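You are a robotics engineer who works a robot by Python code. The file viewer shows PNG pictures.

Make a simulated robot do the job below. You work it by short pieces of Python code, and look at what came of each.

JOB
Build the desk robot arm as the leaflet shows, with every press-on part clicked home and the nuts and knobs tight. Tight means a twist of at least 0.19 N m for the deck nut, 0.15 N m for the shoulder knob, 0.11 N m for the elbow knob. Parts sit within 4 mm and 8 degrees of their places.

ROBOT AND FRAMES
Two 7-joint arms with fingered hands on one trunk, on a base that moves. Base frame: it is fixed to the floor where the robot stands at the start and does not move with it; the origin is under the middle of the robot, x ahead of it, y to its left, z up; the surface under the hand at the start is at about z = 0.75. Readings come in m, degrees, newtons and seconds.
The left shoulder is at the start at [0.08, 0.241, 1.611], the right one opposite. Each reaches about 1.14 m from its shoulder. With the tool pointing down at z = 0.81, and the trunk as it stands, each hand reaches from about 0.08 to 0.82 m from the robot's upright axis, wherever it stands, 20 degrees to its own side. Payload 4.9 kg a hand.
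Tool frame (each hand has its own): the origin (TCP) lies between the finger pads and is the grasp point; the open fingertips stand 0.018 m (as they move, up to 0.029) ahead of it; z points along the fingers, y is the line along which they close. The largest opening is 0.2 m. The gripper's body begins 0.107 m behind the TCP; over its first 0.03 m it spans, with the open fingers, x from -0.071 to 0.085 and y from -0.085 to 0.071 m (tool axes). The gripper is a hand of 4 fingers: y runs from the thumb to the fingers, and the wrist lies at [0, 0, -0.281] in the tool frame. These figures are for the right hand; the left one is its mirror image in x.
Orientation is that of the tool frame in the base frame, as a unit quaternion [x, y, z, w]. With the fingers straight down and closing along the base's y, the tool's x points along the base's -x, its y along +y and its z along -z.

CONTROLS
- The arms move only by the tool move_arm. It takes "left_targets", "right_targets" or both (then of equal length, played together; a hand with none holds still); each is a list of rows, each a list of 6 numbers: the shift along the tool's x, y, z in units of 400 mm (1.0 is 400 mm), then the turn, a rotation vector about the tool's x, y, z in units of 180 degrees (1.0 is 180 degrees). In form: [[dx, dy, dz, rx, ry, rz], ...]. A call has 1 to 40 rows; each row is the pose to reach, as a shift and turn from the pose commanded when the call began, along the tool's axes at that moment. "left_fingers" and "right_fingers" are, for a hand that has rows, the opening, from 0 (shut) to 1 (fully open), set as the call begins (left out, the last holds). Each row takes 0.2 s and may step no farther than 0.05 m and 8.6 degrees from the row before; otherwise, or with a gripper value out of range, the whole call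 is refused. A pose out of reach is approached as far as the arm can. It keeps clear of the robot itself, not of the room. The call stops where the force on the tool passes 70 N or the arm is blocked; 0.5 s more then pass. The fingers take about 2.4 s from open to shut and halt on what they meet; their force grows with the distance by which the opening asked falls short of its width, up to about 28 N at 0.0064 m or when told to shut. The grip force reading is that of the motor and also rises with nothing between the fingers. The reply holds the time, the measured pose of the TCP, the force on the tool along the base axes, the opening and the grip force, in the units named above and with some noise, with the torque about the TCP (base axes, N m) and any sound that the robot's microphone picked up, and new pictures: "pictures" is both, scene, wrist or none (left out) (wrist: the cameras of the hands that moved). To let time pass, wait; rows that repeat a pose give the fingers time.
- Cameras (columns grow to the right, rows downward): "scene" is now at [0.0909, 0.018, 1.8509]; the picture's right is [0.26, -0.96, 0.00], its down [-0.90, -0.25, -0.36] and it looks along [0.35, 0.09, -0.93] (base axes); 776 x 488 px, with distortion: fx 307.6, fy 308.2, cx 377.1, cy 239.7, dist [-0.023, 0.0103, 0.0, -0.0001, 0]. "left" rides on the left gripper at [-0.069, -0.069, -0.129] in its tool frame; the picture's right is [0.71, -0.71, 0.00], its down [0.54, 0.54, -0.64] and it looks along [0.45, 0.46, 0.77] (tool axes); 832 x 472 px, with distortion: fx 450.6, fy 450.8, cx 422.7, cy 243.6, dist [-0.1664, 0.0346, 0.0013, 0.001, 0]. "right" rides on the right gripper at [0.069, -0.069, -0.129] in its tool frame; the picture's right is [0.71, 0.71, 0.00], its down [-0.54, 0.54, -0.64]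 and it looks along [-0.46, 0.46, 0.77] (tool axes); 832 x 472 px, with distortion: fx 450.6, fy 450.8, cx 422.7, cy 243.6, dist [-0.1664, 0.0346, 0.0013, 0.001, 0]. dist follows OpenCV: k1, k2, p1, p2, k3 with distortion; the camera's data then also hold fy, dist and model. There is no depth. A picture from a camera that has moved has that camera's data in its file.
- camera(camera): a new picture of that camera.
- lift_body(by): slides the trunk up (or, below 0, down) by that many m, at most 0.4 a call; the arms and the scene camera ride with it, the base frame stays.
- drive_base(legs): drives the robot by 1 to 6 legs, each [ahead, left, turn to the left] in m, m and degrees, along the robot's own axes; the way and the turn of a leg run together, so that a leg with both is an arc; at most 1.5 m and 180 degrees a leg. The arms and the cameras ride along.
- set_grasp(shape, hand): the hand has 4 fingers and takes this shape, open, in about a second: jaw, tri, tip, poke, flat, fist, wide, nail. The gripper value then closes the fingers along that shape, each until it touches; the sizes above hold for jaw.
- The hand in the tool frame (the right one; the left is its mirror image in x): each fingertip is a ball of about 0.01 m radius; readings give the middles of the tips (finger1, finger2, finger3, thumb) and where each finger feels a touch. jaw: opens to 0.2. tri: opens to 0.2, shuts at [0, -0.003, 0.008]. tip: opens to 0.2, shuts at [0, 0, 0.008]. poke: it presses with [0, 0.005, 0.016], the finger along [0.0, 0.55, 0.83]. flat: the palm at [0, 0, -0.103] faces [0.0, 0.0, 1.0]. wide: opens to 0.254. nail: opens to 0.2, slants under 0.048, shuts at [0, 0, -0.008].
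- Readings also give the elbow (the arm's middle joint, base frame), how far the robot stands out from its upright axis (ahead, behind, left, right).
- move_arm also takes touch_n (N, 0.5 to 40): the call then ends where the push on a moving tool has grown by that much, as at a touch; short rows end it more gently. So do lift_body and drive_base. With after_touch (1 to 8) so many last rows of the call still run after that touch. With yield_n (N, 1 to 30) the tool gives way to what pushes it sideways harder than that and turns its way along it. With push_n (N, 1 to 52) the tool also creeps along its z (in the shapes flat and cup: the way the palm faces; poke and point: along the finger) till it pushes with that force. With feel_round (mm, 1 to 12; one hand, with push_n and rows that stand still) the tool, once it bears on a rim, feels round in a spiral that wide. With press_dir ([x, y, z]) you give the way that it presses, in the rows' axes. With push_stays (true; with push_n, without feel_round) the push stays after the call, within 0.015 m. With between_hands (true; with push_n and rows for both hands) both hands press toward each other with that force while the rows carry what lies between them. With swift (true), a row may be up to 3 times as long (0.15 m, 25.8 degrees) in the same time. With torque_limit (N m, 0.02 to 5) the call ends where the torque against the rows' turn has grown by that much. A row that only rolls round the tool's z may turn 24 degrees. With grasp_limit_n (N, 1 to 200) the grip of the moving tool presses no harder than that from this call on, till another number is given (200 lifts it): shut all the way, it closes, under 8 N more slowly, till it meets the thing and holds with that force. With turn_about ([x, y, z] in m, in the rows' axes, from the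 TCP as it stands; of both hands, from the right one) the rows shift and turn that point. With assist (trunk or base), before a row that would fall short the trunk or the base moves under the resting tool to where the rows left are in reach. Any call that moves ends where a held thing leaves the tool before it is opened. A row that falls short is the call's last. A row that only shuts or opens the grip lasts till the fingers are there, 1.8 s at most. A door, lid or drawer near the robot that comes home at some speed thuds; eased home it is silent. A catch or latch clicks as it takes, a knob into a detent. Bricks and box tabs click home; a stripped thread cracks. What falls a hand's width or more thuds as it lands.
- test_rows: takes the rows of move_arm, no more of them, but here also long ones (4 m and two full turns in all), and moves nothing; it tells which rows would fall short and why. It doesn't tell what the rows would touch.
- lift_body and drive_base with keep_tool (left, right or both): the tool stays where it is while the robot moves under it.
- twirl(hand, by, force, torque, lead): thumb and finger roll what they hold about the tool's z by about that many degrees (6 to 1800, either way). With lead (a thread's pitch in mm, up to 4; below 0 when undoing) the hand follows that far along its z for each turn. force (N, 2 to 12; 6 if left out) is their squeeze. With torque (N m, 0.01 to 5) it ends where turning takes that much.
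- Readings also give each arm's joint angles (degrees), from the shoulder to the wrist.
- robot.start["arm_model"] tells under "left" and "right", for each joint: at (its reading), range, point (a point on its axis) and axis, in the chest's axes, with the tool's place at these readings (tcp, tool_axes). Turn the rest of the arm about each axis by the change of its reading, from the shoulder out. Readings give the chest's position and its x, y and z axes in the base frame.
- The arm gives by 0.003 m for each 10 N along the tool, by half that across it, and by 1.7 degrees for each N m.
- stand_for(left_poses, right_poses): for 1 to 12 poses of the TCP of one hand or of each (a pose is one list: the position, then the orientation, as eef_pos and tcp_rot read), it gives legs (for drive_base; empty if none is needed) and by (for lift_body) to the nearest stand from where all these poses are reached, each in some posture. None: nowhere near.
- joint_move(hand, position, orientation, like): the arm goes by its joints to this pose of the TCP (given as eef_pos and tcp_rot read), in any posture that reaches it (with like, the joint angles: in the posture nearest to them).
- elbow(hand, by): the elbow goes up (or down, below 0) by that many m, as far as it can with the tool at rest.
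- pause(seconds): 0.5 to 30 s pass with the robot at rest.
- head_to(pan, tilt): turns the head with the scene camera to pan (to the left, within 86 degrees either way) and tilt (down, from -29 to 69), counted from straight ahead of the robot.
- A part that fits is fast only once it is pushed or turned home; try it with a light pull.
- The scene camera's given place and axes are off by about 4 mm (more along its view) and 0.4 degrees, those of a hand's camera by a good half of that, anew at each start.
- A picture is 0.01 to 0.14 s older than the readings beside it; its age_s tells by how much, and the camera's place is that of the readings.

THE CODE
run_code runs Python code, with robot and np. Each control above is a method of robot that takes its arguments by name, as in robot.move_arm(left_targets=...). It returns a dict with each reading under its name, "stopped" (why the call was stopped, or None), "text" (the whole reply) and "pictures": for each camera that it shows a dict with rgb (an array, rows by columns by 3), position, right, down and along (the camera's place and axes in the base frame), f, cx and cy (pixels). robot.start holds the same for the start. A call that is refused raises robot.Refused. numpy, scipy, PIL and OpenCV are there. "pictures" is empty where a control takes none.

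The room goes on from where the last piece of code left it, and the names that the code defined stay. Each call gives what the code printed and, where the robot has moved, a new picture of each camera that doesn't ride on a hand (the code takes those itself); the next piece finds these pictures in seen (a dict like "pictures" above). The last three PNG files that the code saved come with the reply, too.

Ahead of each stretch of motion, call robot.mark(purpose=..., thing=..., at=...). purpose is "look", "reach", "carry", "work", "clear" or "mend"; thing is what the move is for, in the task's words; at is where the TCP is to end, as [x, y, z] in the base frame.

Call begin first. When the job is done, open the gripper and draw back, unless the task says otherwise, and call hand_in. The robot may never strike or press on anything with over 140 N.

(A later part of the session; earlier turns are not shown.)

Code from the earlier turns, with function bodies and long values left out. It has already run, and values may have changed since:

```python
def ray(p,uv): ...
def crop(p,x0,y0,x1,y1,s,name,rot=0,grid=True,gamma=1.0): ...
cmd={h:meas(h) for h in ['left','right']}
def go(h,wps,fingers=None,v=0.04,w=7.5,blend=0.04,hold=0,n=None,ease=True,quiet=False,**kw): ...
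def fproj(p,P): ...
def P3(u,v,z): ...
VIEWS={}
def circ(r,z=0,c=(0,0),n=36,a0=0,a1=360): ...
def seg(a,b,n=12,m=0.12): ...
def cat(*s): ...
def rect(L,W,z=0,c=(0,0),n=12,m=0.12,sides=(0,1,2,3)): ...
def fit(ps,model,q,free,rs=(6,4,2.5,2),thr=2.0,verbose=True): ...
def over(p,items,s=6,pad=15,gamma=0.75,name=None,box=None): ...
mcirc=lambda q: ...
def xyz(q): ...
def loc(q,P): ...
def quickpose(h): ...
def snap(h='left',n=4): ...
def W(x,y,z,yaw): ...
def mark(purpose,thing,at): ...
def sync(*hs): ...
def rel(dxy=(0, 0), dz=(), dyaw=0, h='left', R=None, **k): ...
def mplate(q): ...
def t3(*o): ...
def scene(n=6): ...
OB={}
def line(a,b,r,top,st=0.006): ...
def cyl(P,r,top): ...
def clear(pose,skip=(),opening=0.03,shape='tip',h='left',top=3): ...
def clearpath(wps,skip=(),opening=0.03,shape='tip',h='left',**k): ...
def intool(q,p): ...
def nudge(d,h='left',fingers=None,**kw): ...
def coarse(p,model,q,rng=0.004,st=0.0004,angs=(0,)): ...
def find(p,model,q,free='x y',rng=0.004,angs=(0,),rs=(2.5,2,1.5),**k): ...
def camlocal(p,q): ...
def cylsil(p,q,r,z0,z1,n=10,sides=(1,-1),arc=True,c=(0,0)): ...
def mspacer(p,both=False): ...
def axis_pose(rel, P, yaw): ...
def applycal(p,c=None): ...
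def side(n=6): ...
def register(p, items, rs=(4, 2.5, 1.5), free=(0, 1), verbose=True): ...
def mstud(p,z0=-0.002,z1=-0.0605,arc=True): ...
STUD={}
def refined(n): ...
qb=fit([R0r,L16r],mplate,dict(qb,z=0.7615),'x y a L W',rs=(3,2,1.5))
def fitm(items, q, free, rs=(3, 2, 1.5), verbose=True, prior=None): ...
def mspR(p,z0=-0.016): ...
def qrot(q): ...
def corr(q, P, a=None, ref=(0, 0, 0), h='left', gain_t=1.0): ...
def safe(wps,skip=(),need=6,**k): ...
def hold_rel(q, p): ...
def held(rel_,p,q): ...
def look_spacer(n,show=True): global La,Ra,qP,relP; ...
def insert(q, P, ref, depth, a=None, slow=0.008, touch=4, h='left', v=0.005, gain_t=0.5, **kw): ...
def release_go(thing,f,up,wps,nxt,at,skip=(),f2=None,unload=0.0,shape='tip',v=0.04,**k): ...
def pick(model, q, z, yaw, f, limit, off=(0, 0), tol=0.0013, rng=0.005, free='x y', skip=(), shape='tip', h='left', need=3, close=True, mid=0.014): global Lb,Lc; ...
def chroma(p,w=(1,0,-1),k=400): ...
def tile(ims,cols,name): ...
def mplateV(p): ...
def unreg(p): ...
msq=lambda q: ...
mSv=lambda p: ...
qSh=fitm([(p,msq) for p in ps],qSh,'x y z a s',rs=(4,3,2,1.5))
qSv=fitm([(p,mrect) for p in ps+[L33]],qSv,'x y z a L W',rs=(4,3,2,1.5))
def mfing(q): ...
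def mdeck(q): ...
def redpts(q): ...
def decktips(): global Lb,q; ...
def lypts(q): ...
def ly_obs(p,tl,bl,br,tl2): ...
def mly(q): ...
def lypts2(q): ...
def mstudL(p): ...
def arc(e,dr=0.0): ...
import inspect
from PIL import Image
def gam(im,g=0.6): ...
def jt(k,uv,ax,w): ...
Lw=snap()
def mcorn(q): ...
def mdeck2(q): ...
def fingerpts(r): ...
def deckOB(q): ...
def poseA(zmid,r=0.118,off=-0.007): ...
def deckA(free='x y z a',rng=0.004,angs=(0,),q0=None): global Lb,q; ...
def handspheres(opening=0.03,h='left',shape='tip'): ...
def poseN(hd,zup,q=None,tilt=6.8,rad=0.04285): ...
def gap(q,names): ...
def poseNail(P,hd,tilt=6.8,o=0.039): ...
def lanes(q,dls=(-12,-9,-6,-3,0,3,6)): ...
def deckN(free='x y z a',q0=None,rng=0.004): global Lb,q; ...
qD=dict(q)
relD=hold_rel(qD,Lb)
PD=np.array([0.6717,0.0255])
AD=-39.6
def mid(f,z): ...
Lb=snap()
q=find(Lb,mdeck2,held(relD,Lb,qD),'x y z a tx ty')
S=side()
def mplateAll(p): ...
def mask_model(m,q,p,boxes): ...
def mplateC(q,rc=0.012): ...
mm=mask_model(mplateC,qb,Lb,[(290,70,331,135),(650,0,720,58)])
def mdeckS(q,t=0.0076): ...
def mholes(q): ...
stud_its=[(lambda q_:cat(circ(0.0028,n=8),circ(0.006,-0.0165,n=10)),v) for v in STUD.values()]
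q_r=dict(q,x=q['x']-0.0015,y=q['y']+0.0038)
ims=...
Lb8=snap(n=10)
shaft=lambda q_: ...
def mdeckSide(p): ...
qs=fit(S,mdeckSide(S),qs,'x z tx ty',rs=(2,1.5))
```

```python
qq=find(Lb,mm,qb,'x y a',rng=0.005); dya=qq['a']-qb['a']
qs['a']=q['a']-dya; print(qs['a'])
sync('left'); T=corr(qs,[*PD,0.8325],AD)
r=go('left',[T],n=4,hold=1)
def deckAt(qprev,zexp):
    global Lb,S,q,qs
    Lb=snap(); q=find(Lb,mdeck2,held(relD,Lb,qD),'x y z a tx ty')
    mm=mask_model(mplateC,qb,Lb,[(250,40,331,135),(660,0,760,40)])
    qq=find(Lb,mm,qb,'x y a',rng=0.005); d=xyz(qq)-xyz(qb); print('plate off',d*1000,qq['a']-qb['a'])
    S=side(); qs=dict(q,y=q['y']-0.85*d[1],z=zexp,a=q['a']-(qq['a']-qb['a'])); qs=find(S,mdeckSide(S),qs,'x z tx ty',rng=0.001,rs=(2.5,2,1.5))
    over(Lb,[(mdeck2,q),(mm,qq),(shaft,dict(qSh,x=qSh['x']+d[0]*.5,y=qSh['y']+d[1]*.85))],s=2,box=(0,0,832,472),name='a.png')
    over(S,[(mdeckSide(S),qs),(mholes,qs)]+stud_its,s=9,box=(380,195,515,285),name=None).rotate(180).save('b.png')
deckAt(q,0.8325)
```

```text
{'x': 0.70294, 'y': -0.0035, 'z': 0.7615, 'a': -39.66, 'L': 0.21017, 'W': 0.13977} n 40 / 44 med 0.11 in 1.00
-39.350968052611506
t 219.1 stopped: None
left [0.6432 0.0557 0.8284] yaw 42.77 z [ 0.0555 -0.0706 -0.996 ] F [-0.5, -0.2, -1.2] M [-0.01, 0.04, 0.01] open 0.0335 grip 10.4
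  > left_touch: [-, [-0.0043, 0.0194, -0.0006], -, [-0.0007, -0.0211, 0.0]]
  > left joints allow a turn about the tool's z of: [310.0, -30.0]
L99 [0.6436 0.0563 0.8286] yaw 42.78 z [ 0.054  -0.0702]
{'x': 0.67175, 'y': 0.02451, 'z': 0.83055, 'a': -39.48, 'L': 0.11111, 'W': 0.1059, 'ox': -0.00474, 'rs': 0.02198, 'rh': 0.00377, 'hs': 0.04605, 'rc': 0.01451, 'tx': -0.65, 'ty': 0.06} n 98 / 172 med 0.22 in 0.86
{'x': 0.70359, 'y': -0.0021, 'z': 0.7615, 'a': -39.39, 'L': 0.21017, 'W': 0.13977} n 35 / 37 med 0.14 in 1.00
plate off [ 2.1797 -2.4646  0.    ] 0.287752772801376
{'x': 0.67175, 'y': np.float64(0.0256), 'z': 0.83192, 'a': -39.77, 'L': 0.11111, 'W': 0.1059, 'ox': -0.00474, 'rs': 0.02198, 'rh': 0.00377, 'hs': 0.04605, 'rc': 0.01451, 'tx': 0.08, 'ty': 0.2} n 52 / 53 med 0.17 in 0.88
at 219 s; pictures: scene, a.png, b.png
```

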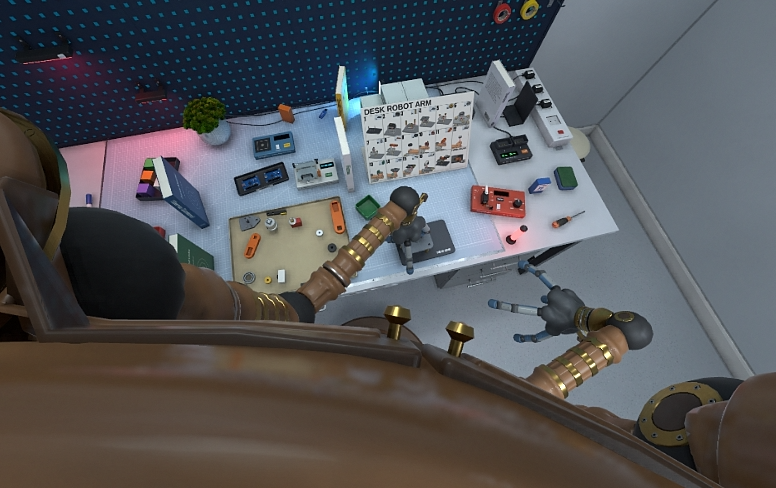

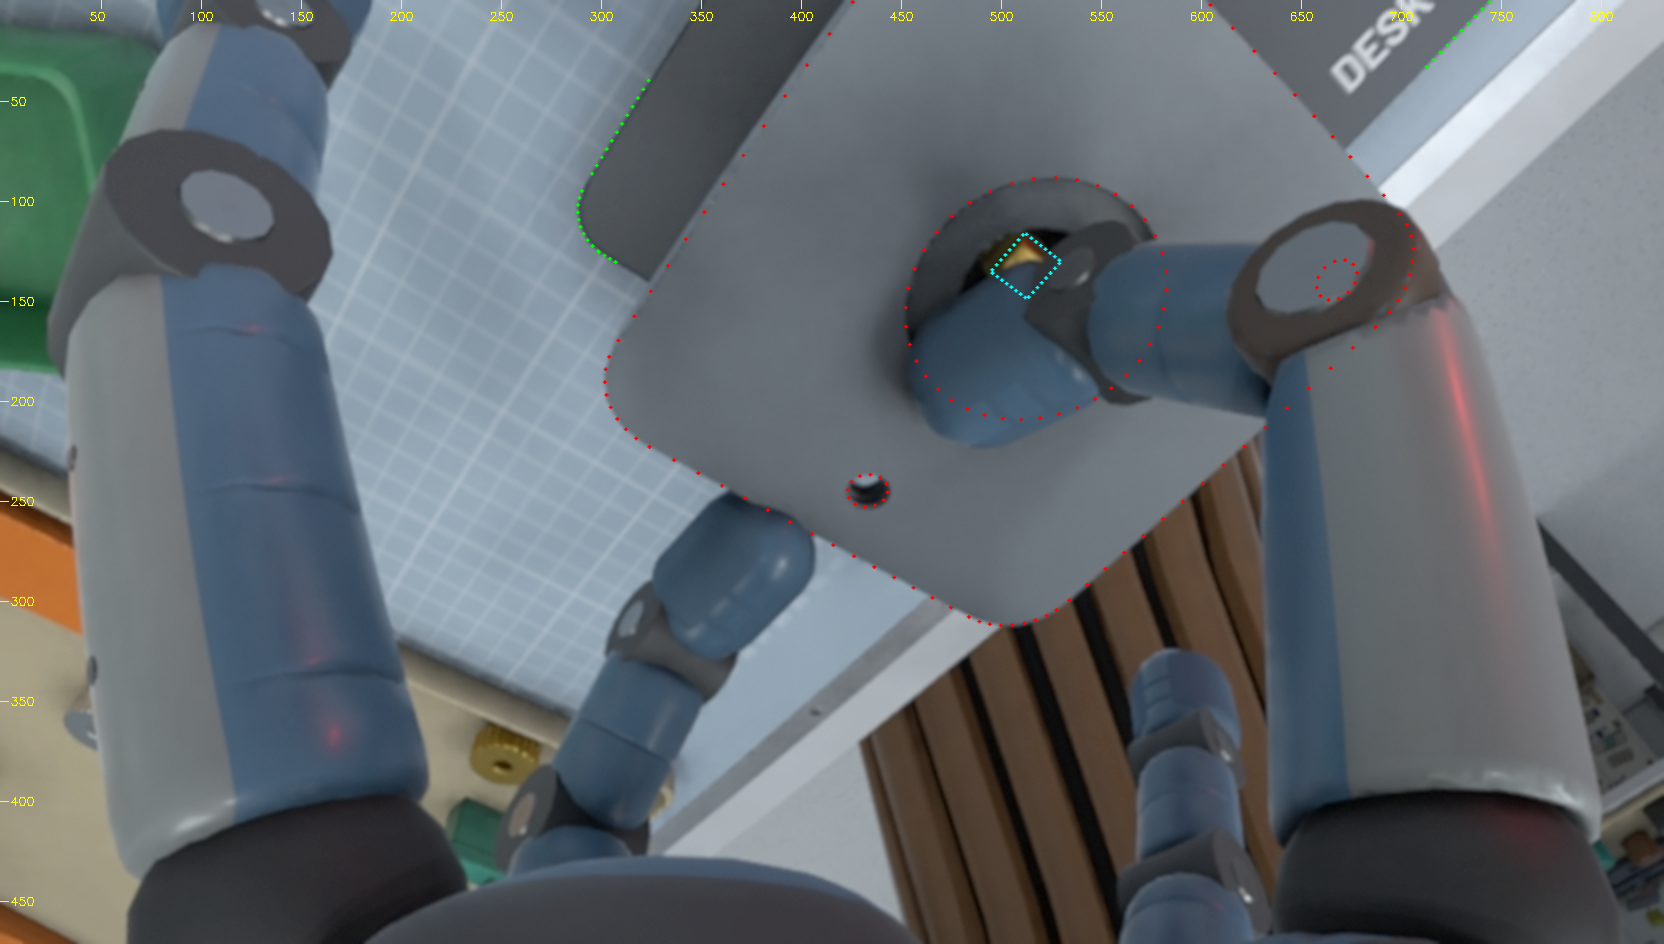

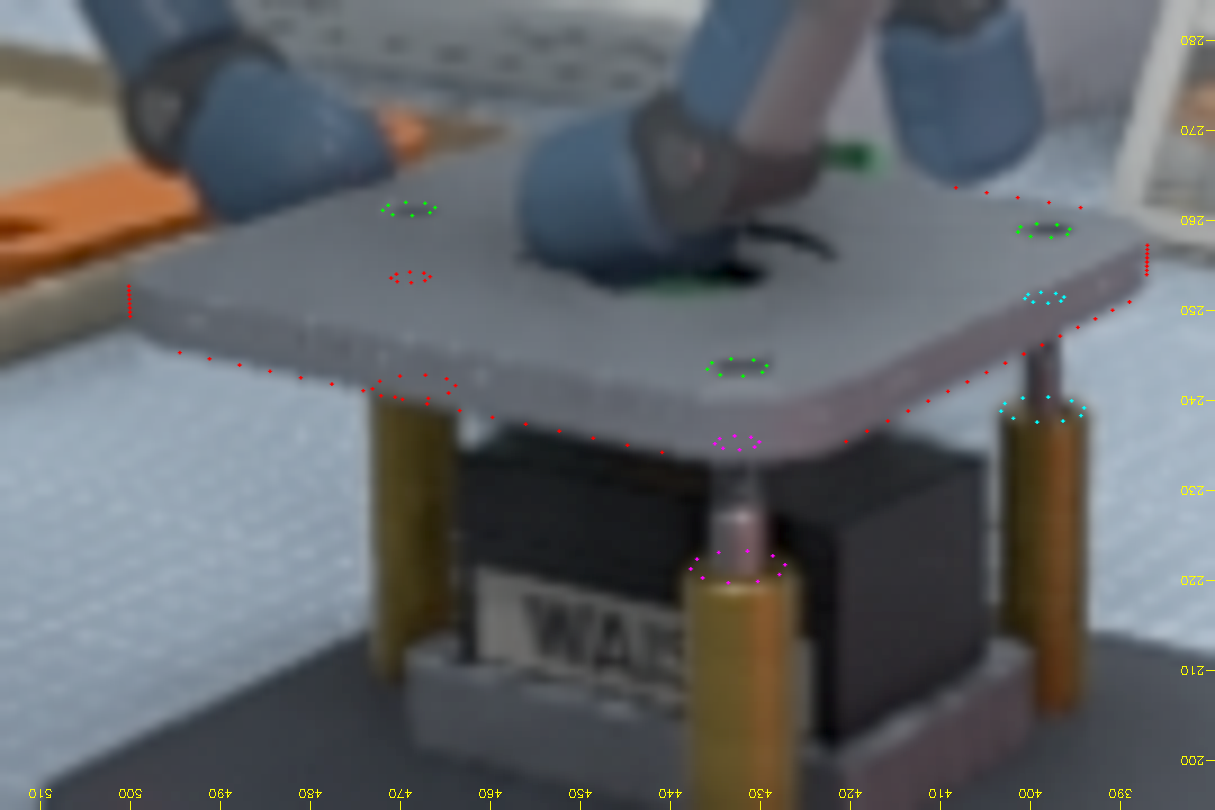

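```python
z0=quickpose('left')[0][2]
r=rel((0,-0.0007),[-0.001,-0.02],n=9,ease=False,touch_n=2.0)
dz=quickpose('left')[0][2]-z0; print(dz)
deckAt(q,0.8319+dz)
```

```text
t 221.4 stopped: stopped in row 9 (left hand): the force on the tool changed by as much as was asked; the commanded pose now lies on the row's line, as far along as the tool got
left [0.6424 0.0553 0.8132] yaw 42.76 z [ 0.0574 -0.0698 -0.9959] F [-0.4, -0.7, -0.1] M [0.04, 0.0, -0.05] open 0.0335 grip 10.2
  > left_touch: [-, [-0.0037, 0.0194, -0.0009], -, [-0.0009, -0.0211, 0.0011]]
  > left joints allow a turn about the tool's z of: [310.0, -30.0]
  > stopped in row 9 (left hand): the force on the tool changed by as much as was asked; the commanded pose now lies on the row's line, as far along as the tool got
-0.01573659163917651
L100 [0.6444 0.0555 0.8128] yaw 42.78 z [ 0.0566 -0.0692]
{'x': 0.6723, 'y': 0.02373, 'z': 0.81527, 'a': -39.89, 'L': 0.11111, 'W': 0.1059, 'ox': -0.00474, 'rs': 0.02198, 'rh': 0.00377, 'hs': 0.04605, 'rc': 0.01451, 'tx': -0.73, 'ty': -0.71} n 100 / 172 med 0.17 in 0.84
{'x': 0.70436, 'y': -0.00234, 'z': 0.7615, 'a': -39.28, 'L': 0.21017, 'W': 0.13977} n 28 / 28 med 0.13 in 1.00
plate off [ 2.9477 -2.6978  0.    ] 0.39935536660887294
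{'x': 0.67162, 'y': np.float64(0.02542), 'z': 0.81642, 'a': -40.29, 'L': 0.11111, 'W': 0.1059, 'ox': -0.00474, 'rs': 0.02198, 'rh': 0.00377, 'hs': 0.04605, 'rc': 0.01451, 'tx': -0.36, 'ty': -0.51} n 53 / 53 med 0.08 in 0.98
at 221 s; pictures: scene, a.png, b.png
```

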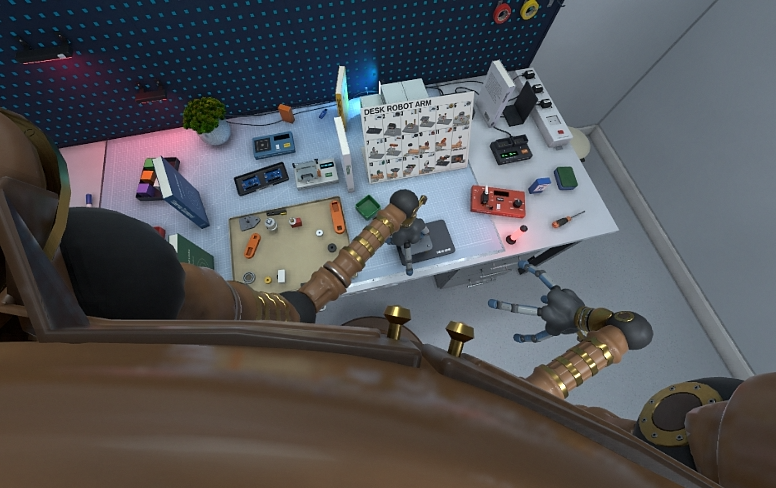

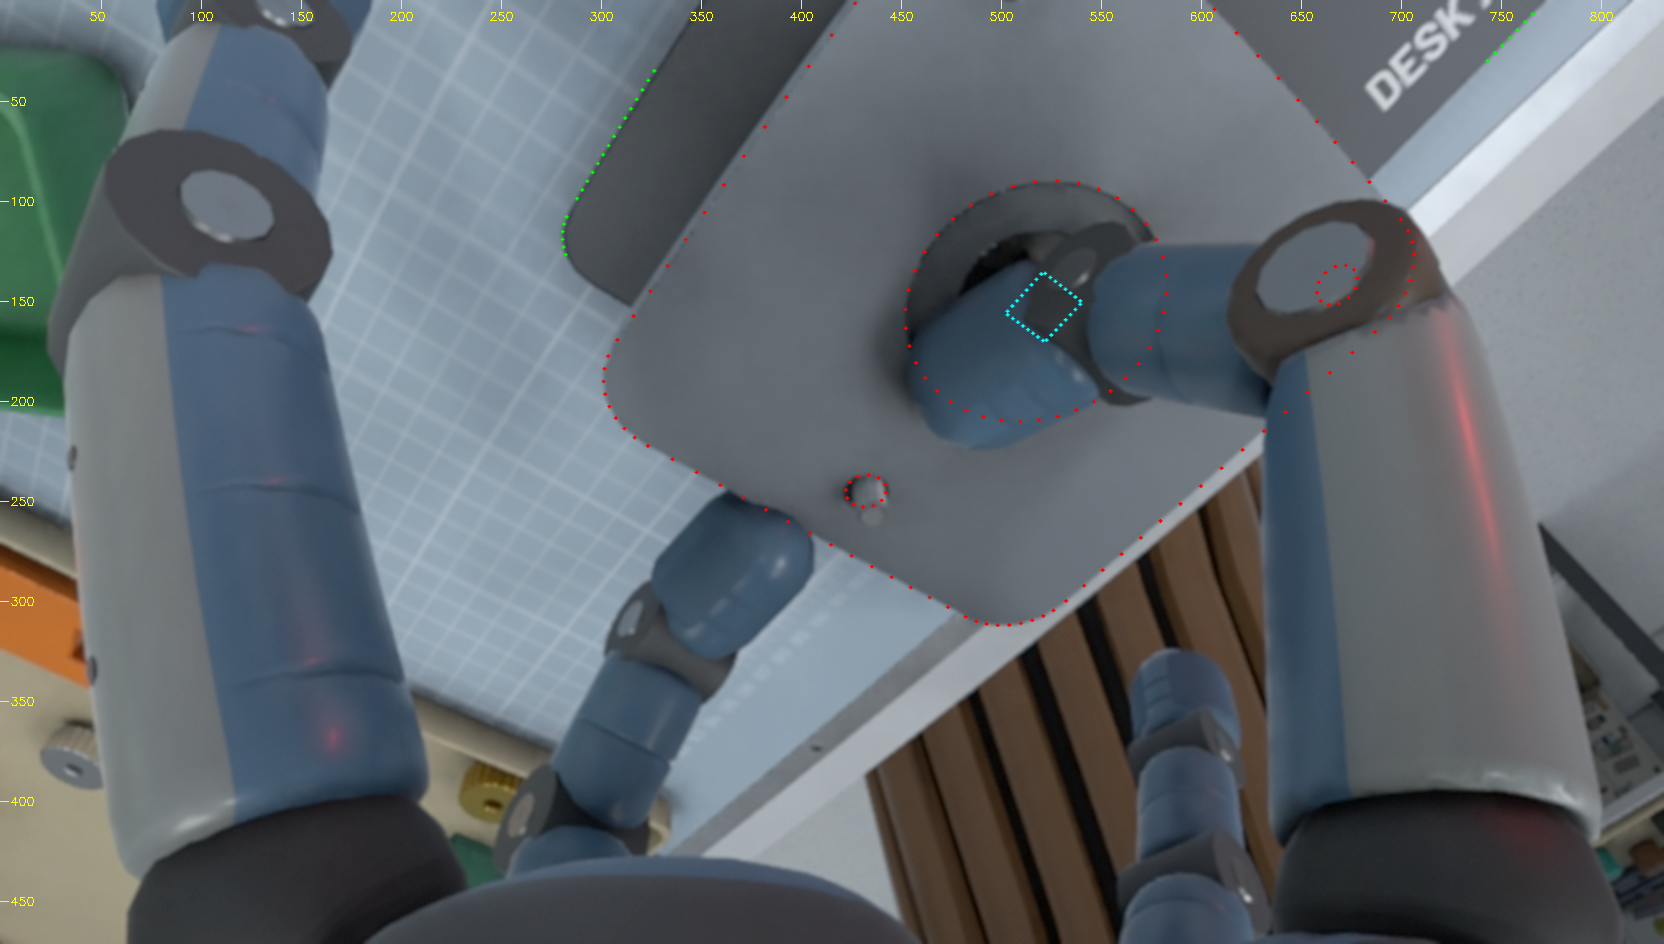

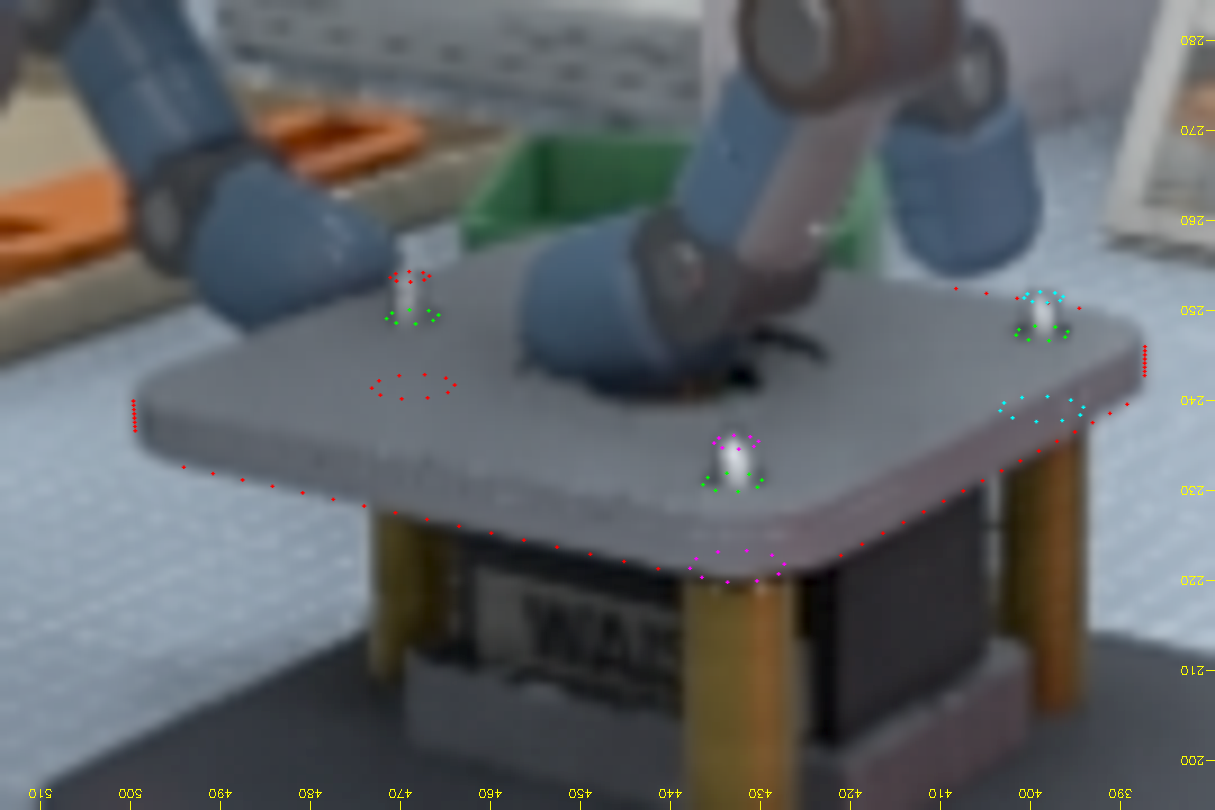

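```python
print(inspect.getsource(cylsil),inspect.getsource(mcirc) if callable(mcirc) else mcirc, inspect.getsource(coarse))
def mnut(ps):
    p=ps
    def m(q):
        C=camlocal(p,q); a0=np.degrees(np.arctan2(C[1],C[0]))
        return cat(circ(q['r'],0,n=20,a0=a0+100,a1=a0+260),circ(q['r']-0.0005,0,n=12,a0=a0-70,a1=a0+70),circ(q['rh'],0,n=14),circ(q['r'],-q['h'],n=16,a0=a0-70,a1=a0+70))
    return m
ims=[]
for k,c,r0 in [('L90',(0.4755,0.186),0.013),('L85',(0.4755,0.186),0.013),('L90',(0.470,0.261),0.0163),('L90',(0.5015,0.341),0.0125),('L85',(0.470,0.261),0.0163),('L85',(0.5015,0.341),0.0125)]:
    p=VIEWS[k]; qq=dict(x=c[0],y=c[1],z=0.766,r=r0,rh=0.003,h=0.012); m=mnut(p)
    qq=find(p,m,qq,'x y r rh h',rng=0.005); ims.append(over(p,[(m,qq)],s=7,pad=10))
tile(ims,3,'a.png')
```

```text
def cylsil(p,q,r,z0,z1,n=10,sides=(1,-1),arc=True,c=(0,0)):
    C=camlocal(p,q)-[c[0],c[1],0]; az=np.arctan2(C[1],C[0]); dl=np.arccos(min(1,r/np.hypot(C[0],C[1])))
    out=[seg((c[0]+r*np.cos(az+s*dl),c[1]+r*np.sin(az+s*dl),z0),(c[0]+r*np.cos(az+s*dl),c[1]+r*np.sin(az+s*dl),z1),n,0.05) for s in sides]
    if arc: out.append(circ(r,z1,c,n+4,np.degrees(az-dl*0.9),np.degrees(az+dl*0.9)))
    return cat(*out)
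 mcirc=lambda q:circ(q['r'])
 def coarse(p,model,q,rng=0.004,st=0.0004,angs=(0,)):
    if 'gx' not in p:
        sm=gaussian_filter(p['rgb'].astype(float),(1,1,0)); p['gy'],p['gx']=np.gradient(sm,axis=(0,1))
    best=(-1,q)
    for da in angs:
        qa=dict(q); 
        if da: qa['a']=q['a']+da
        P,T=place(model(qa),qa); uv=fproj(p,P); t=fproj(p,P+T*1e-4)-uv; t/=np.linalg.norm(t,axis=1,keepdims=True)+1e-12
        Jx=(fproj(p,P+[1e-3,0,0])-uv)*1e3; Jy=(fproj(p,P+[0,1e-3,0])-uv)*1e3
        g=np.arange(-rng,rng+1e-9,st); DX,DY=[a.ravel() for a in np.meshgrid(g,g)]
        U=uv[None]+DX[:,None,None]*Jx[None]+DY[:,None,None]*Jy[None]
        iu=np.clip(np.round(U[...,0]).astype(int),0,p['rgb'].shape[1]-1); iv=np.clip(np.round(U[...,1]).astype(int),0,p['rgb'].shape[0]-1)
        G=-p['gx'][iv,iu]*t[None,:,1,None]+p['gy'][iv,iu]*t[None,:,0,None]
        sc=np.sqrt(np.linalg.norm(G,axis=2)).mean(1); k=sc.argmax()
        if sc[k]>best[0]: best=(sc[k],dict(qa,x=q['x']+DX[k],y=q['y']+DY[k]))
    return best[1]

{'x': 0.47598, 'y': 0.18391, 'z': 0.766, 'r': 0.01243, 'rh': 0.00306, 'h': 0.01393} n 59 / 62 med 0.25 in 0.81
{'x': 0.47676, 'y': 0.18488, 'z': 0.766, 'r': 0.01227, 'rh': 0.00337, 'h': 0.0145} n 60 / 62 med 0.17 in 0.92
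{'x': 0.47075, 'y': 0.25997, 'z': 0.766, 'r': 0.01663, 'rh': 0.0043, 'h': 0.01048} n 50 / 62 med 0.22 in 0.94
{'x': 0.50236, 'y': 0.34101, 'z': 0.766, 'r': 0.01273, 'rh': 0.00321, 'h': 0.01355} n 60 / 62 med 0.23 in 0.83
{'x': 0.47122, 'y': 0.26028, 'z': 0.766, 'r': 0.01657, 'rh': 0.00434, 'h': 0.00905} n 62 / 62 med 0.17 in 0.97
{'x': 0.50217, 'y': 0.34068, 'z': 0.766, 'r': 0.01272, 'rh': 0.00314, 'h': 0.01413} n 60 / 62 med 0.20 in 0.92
at 221 s; pictures: a.png
```

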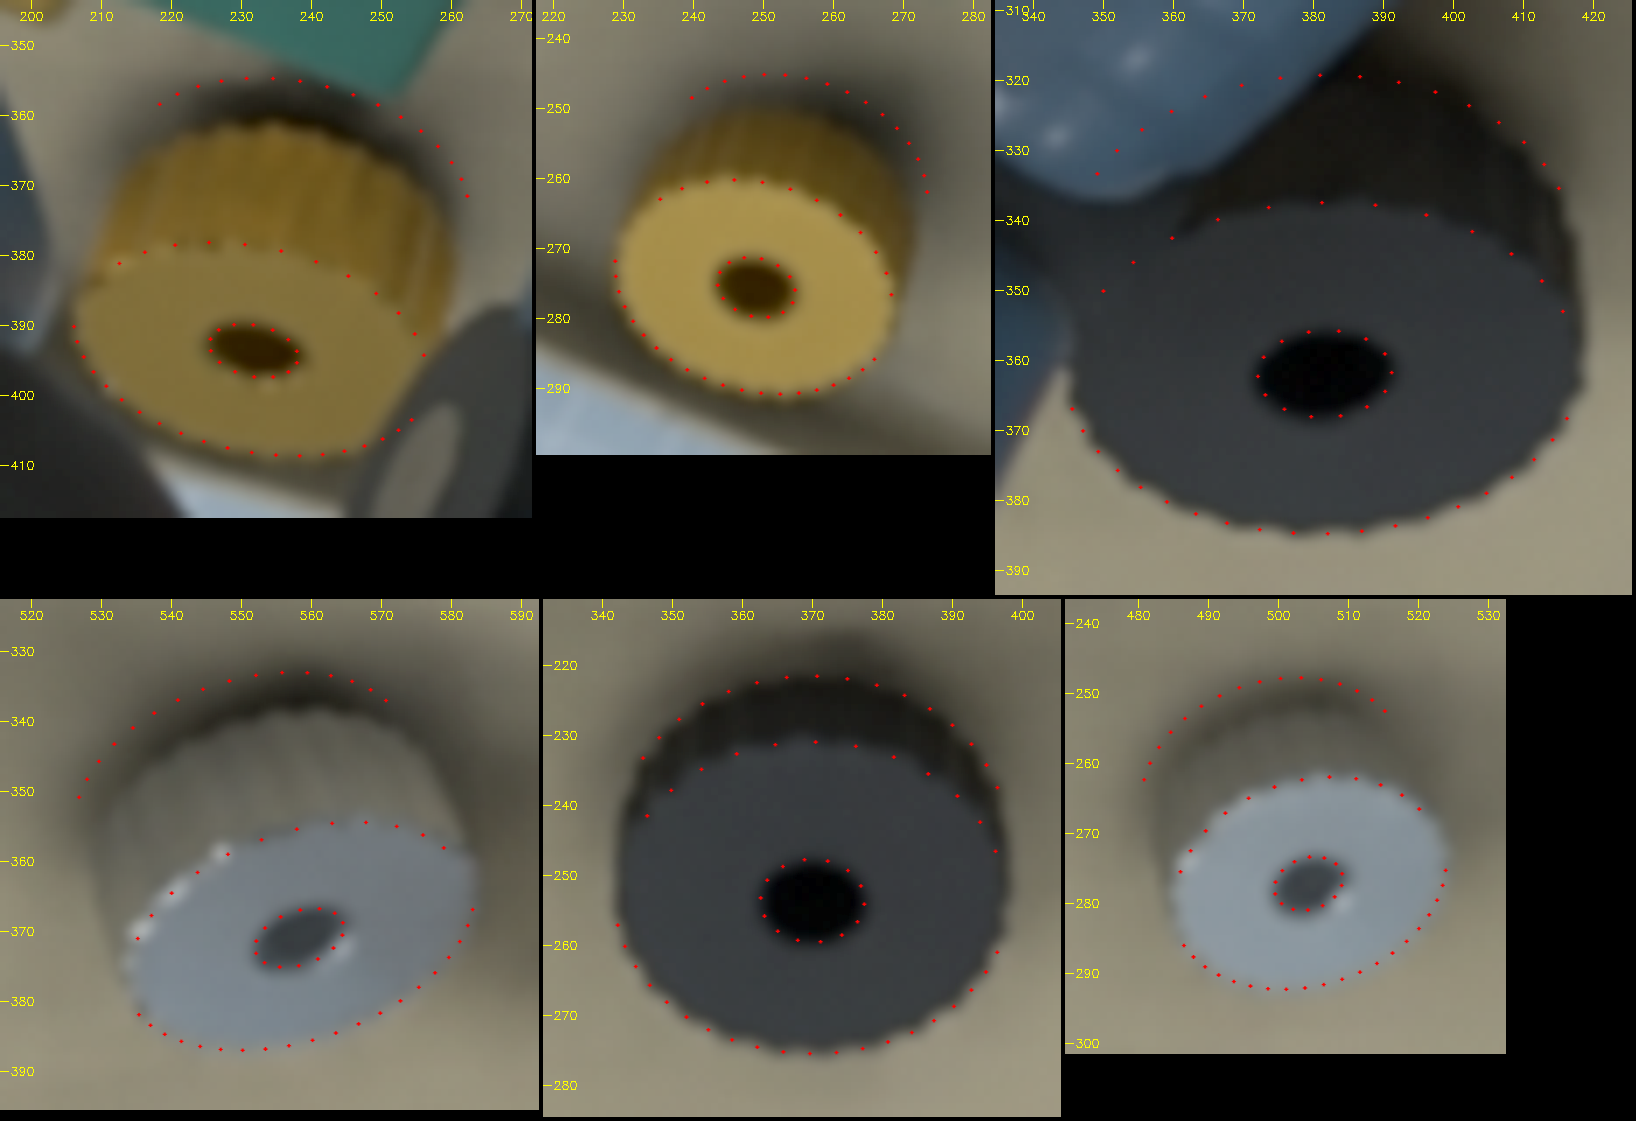

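```python
sync('left')
r=rel((0,0),[-0.003],n=2,ease=False,touch_n=4.0)
p0,R0_=quickpose('left'); sync('left')
mark('clear','deck',[p0[0],p0[1],0.86])
r=rel((0,0),[0.0],fingers=0.215,n=2,grasp_limit_n=200)
OB['black']=np.array([[0.472,0.2605,0.0168,0.767]]); OB['nut1']=np.array([[0.4762,0.1843,0.0125,0.767]])
P=np.array([(a,b,0) for a in np.linspace(-0.05,0.04,9) for b in np.linspace(-0.042,0.042,9)]); P=loc(dict(x=PD[0],y=PD[1],z=0.8135,a=AD),P); OB['deck']=np.c_[P[:,:2],np.full(len(P),0.011),P[:,2]]
sync('left'); p0,R0_=cmd['left']
mark('reach','deck nut',[0.476,0.184,0.772])
Tm=W(0.56,0.12,0.875,-10)
r=go('left',[(p0+[0,0,0.035],R0_),Tm],blend=0.02,w=8.3)
print(clear(cmd['left'],(),0.2,'tip'))
r=robot.set_grasp(shape='tip',hand='left'); last=r
S=side(); qs=find(S,mdeckSide(S),dict(qs,z=0.8135),'x z tx ty',rng=0.0005,rs=(2.5,2,1.5))
over(S,[(mdeckSide(S),qs),(mholes,qs)]+stud_its,s=9,box=(380,185,515,275),name=None).rotate(180).save('b.png')
Lb=snap(); Image.fromarray(gam(Lb['rgb'])).resize((1664,944),Image.BICUBIC).save('a.png')
```

```text
t 222.6 stopped: stopped in row 2 (left hand): the force on the tool changed by as much as was asked; the commanded pose now lies on the row's line, as far along as the tool got
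left [0.6419 0.0553 0.813 ] yaw 42.87 z [ 0.0574 -0.0697 -0.9959] F [0.0, 0.5, -1.6] M [0.01, 0.04, 0.0] open 0.0335 grip 9.9
  > left_touch: [-, [-0.0045, 0.0194, -0.0006], -, [-0.0008, -0.0211, 0.0005]]
  > left joints allow a turn about the tool's z of: [310.0, -30.0]
  > stopped in row 2 (left hand): the force on the tool changed by as much as was asked; the commanded pose now lies on the row's line, as far along as the tool got
t 223.8 stopped: None
left [0.6424 0.0558 0.8126] yaw 42.87 z [ 0.0574 -0.0697 -0.9959] F [-1.2, 0.1, 2.6] M [-0.05, -0.05, 0.01] open 0.045 grip 0.1
  > left_mean force: [-0.54, 0.51, 0.57]
  > left_touch: [-, -, -, [0.0001, -0.0388, -0.0012]]
  > right_mean force: [0.17, -0.12, 0.08]
  > left joints allow a turn about the tool's z of: [310.0, -30.0]
t 226.1 stopped: None
left [0.5589 0.1213 0.8741] yaw -10.21 z [-0.0018  0.0022 -1.    ] F [-0.2, -0.2, -0.6] M [-0.03, 0.0, -0.02] open 0.0422 grip 0.1
  > left joints allow a turn about the tool's z of: [280.0, -90.0]
[(54, 'deck'), (70, 'studS'), (77, 'studB')]
{'x': 0.67148, 'y': np.float64(0.02492), 'z': 0.81353, 'a': -40.29, 'L': 0.11111, 'W': 0.1059, 'ox': -0.00474, 'rs': 0.02198, 'rh': 0.00377, 'hs': 0.04605, 'rc': 0.01451, 'tx': 0.43, 'ty': 0.07} n 53 / 53 med 0.11 in 1.00
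L101 [0.56   0.1219 0.8736] yaw -10.10 z [-0.0057  0.003 ]
at 227 s; pictures: scene, b.png, a.png
```

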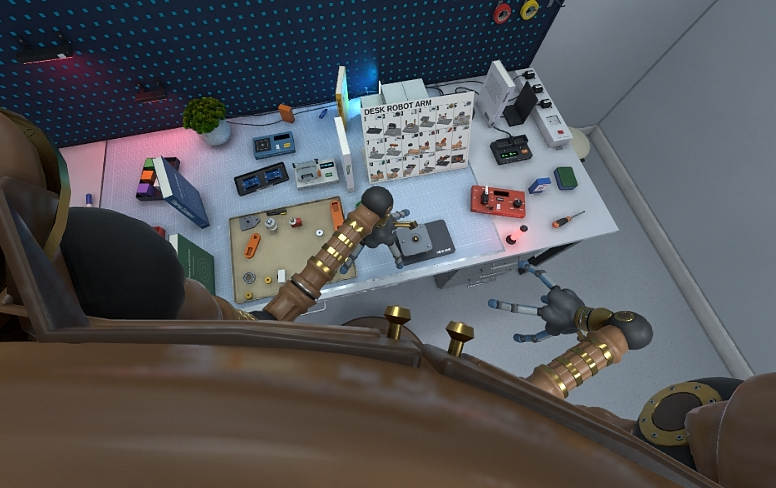

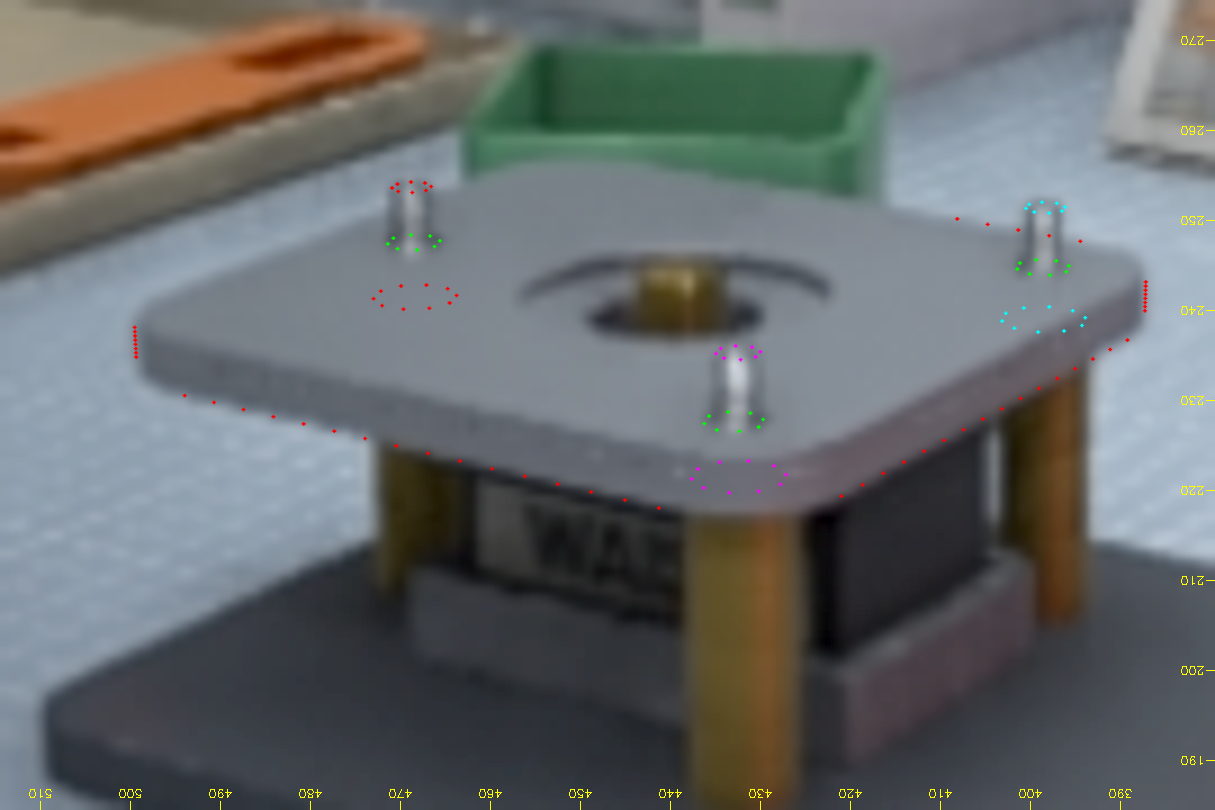

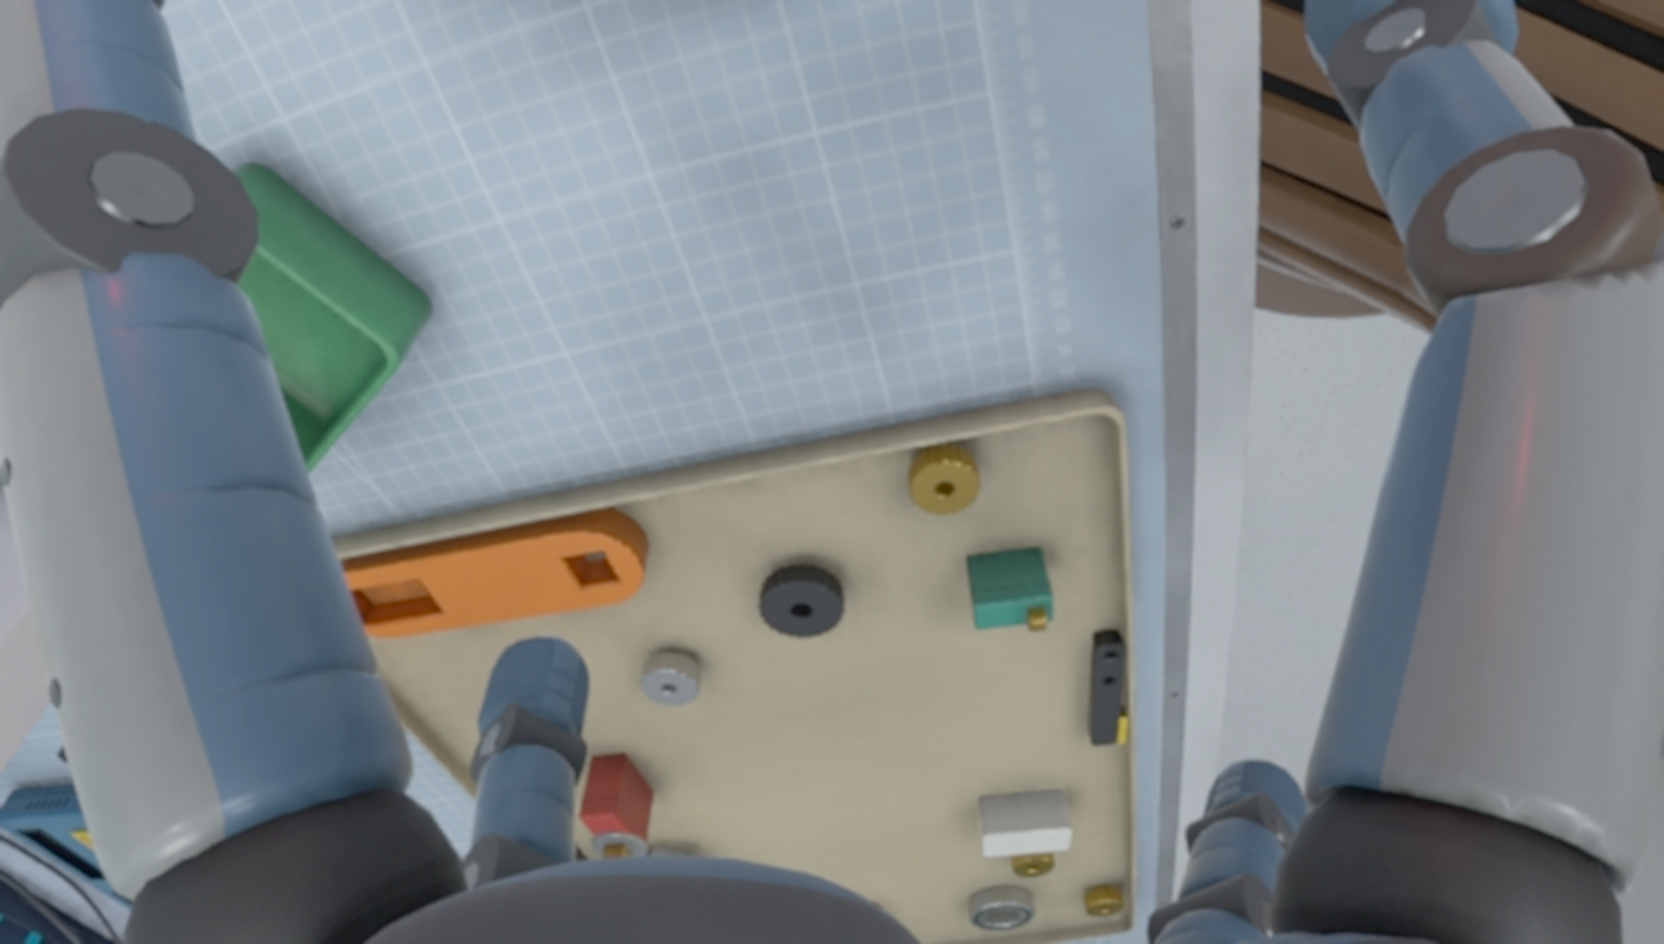

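```python
L101=Lb
def mtop(q): return cat(circ(q['r'],0,n=24),circ(q['rh'],0,n=14))
QN={}
for n,c,r0,rh in [('nut1',(0.476,0.184),0.0122,0.003),('silver',(0.502,0.341),0.0125,0.003),('black',(0.471,0.260),0.0163,0.0043)]:
    out=[]
    for p in [L101,VIEWS['L85'],Lw]:
        qq=find(p,mtop,dict(x=c[0],y=c[1],z=0.766,r=r0,rh=rh),'x y',rng=0.007,verbose=False); out.append((p,fproj(p,xyz(qq))[0])); print(n,xyz(qq))
    A=0;b=0
    for p,uv in out[::2] if n=='black' else out:
        d=ray(p,uv[None])[0]; d/=np.linalg.norm(d); Mx=np.eye(3)-np.outer(d,d); A=A+Mx; b=b+Mx@p['position']
    print(' ->',np.linalg.solve(A,b))
# rim corner in two views
A=0;b=0
for p,uv in [(L101,(559.5,206.5)),(VIEWS['L85'],(150.5,250.5)),(Lw,(143.5,226))]:
    d=ray(p,np.array([uv],float))[0]; d/=np.linalg.norm(d); Mx=np.eye(3)-np.outer(d,d); A=A+Mx; b=b+Mx@p['position']
print('corner',np.linalg.solve(A,b))
tile([crop(L101,430,185,580,275,7,None,gamma=0.7),crop(VIEWS['L85'],135,215,285,305,7,None,gamma=0.7)],1,'a.png')
```

```text
nut1 [0.4753 0.1858 0.766 ]
nut1 [0.477  0.1848 0.766 ]
nut1 [0.4761 0.1839 0.766 ]
 -> [0.4758 0.185  0.767 ]
silver [0.5017 0.3428 0.766 ]
silver [0.5024 0.3407 0.766 ]
silver [0.502  0.3408 0.766 ]
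 -> [0.5019 0.3409 0.7667]
black [0.4821 0.2671 0.766 ]
black [0.4714 0.2602 0.766 ]
black [0.4706 0.2598 0.766 ]
 -> [0.4782 0.263  0.7636]
corner [0.4482 0.1293 0.7647]
at 227 s; pictures: a.png
```

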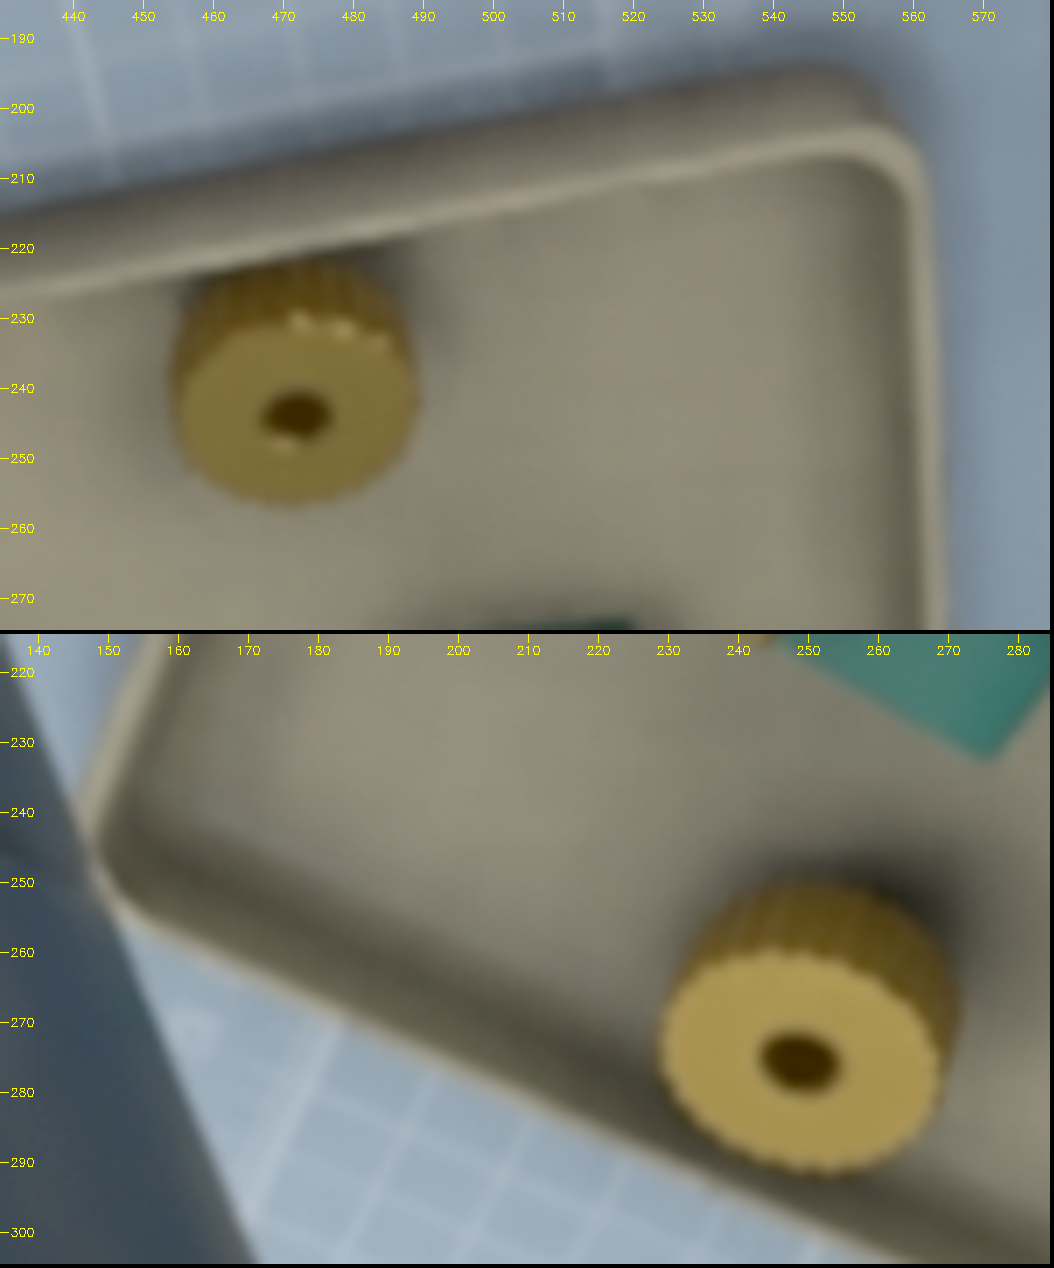

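```python
OB['black']=np.array([[0.482,0.2665,0.0168,0.767]])
def rimOB():
    c=[P3(0.2345,0.398,0)[:2],P3(0.2255,0.731,0)[:2],P3(-0.225,0.719,0)[:2],P3(-0.216,0.384,0)[:2]]
    OB['rim']=np.array([[*(c[i]*(1-t)+c[(i+1)%4]*t),0.0015,0.765] for i in range(4) for t in np.linspace(0,1,90)])
rimOB()
qN=dict(x=0.4758,y=0.185,z=0.767,r=0.0122,rh=0.0031,h=0.0105)
yw=-42
T=W(qN['x'],qN['y'],0.7745,yw); print(clear(T,('nut1',),0.035,'tip'),clear(T,('nut1',),0.025,'creep'))
wps=[W(0.485,0.178,0.85,yw),W(qN['x'],qN['y'],0.80,yw)]
sync('left'); print(clearpath(wps,opening=0.12,shape='tip'))
r=go('left',wps,fingers=0.175,n=11,hold=1); print(r['left_fingertips'])
Lb=snap(); q=find(Lb,mtop,qN,'x y',rng=0.005); over(Lb,[(mtop,q)],s=2,box=(0,0,832,472),name='a.png')
```

```text
[(3, 'rim'), (29, 'black'), (36, 'deck')] [(3, 'rim'), (30, 'black'), (34, 'green')]
[(16, 'rim'), (31, 'black'), (34, 'deck'), (39, 'studS')]
t 230.3 stopped: None
left [0.473  0.1847 0.8002] yaw -41.94 z [ 0.0007  0.0019 -1.    ] F [-0.4, 0.7, -0.8] M [-0.03, 0.01, -0.02] open 0.0369 grip 0.0
  > left joints allow a turn about the tool's z of: [260.0, -140.0]
[[-0.1453, 0.0001, -0.0134], [0.0007, 0.0208, 0.0048], [0.1428, -0.0003, -0.0096], [-0.0003, -0.0264, 0.0067]]
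L102 [0.4739 0.1851 0.8012] yaw -41.97 z [ 0.     -0.0002]
{'x': 0.47424, 'y': 0.18514, 'z': 0.767, 'r': 0.0122, 'rh': 0.0031, 'h': 0.0105} n 37 / 38 med 0.33 in 0.84
at 230 s; pictures: scene, a.png
```

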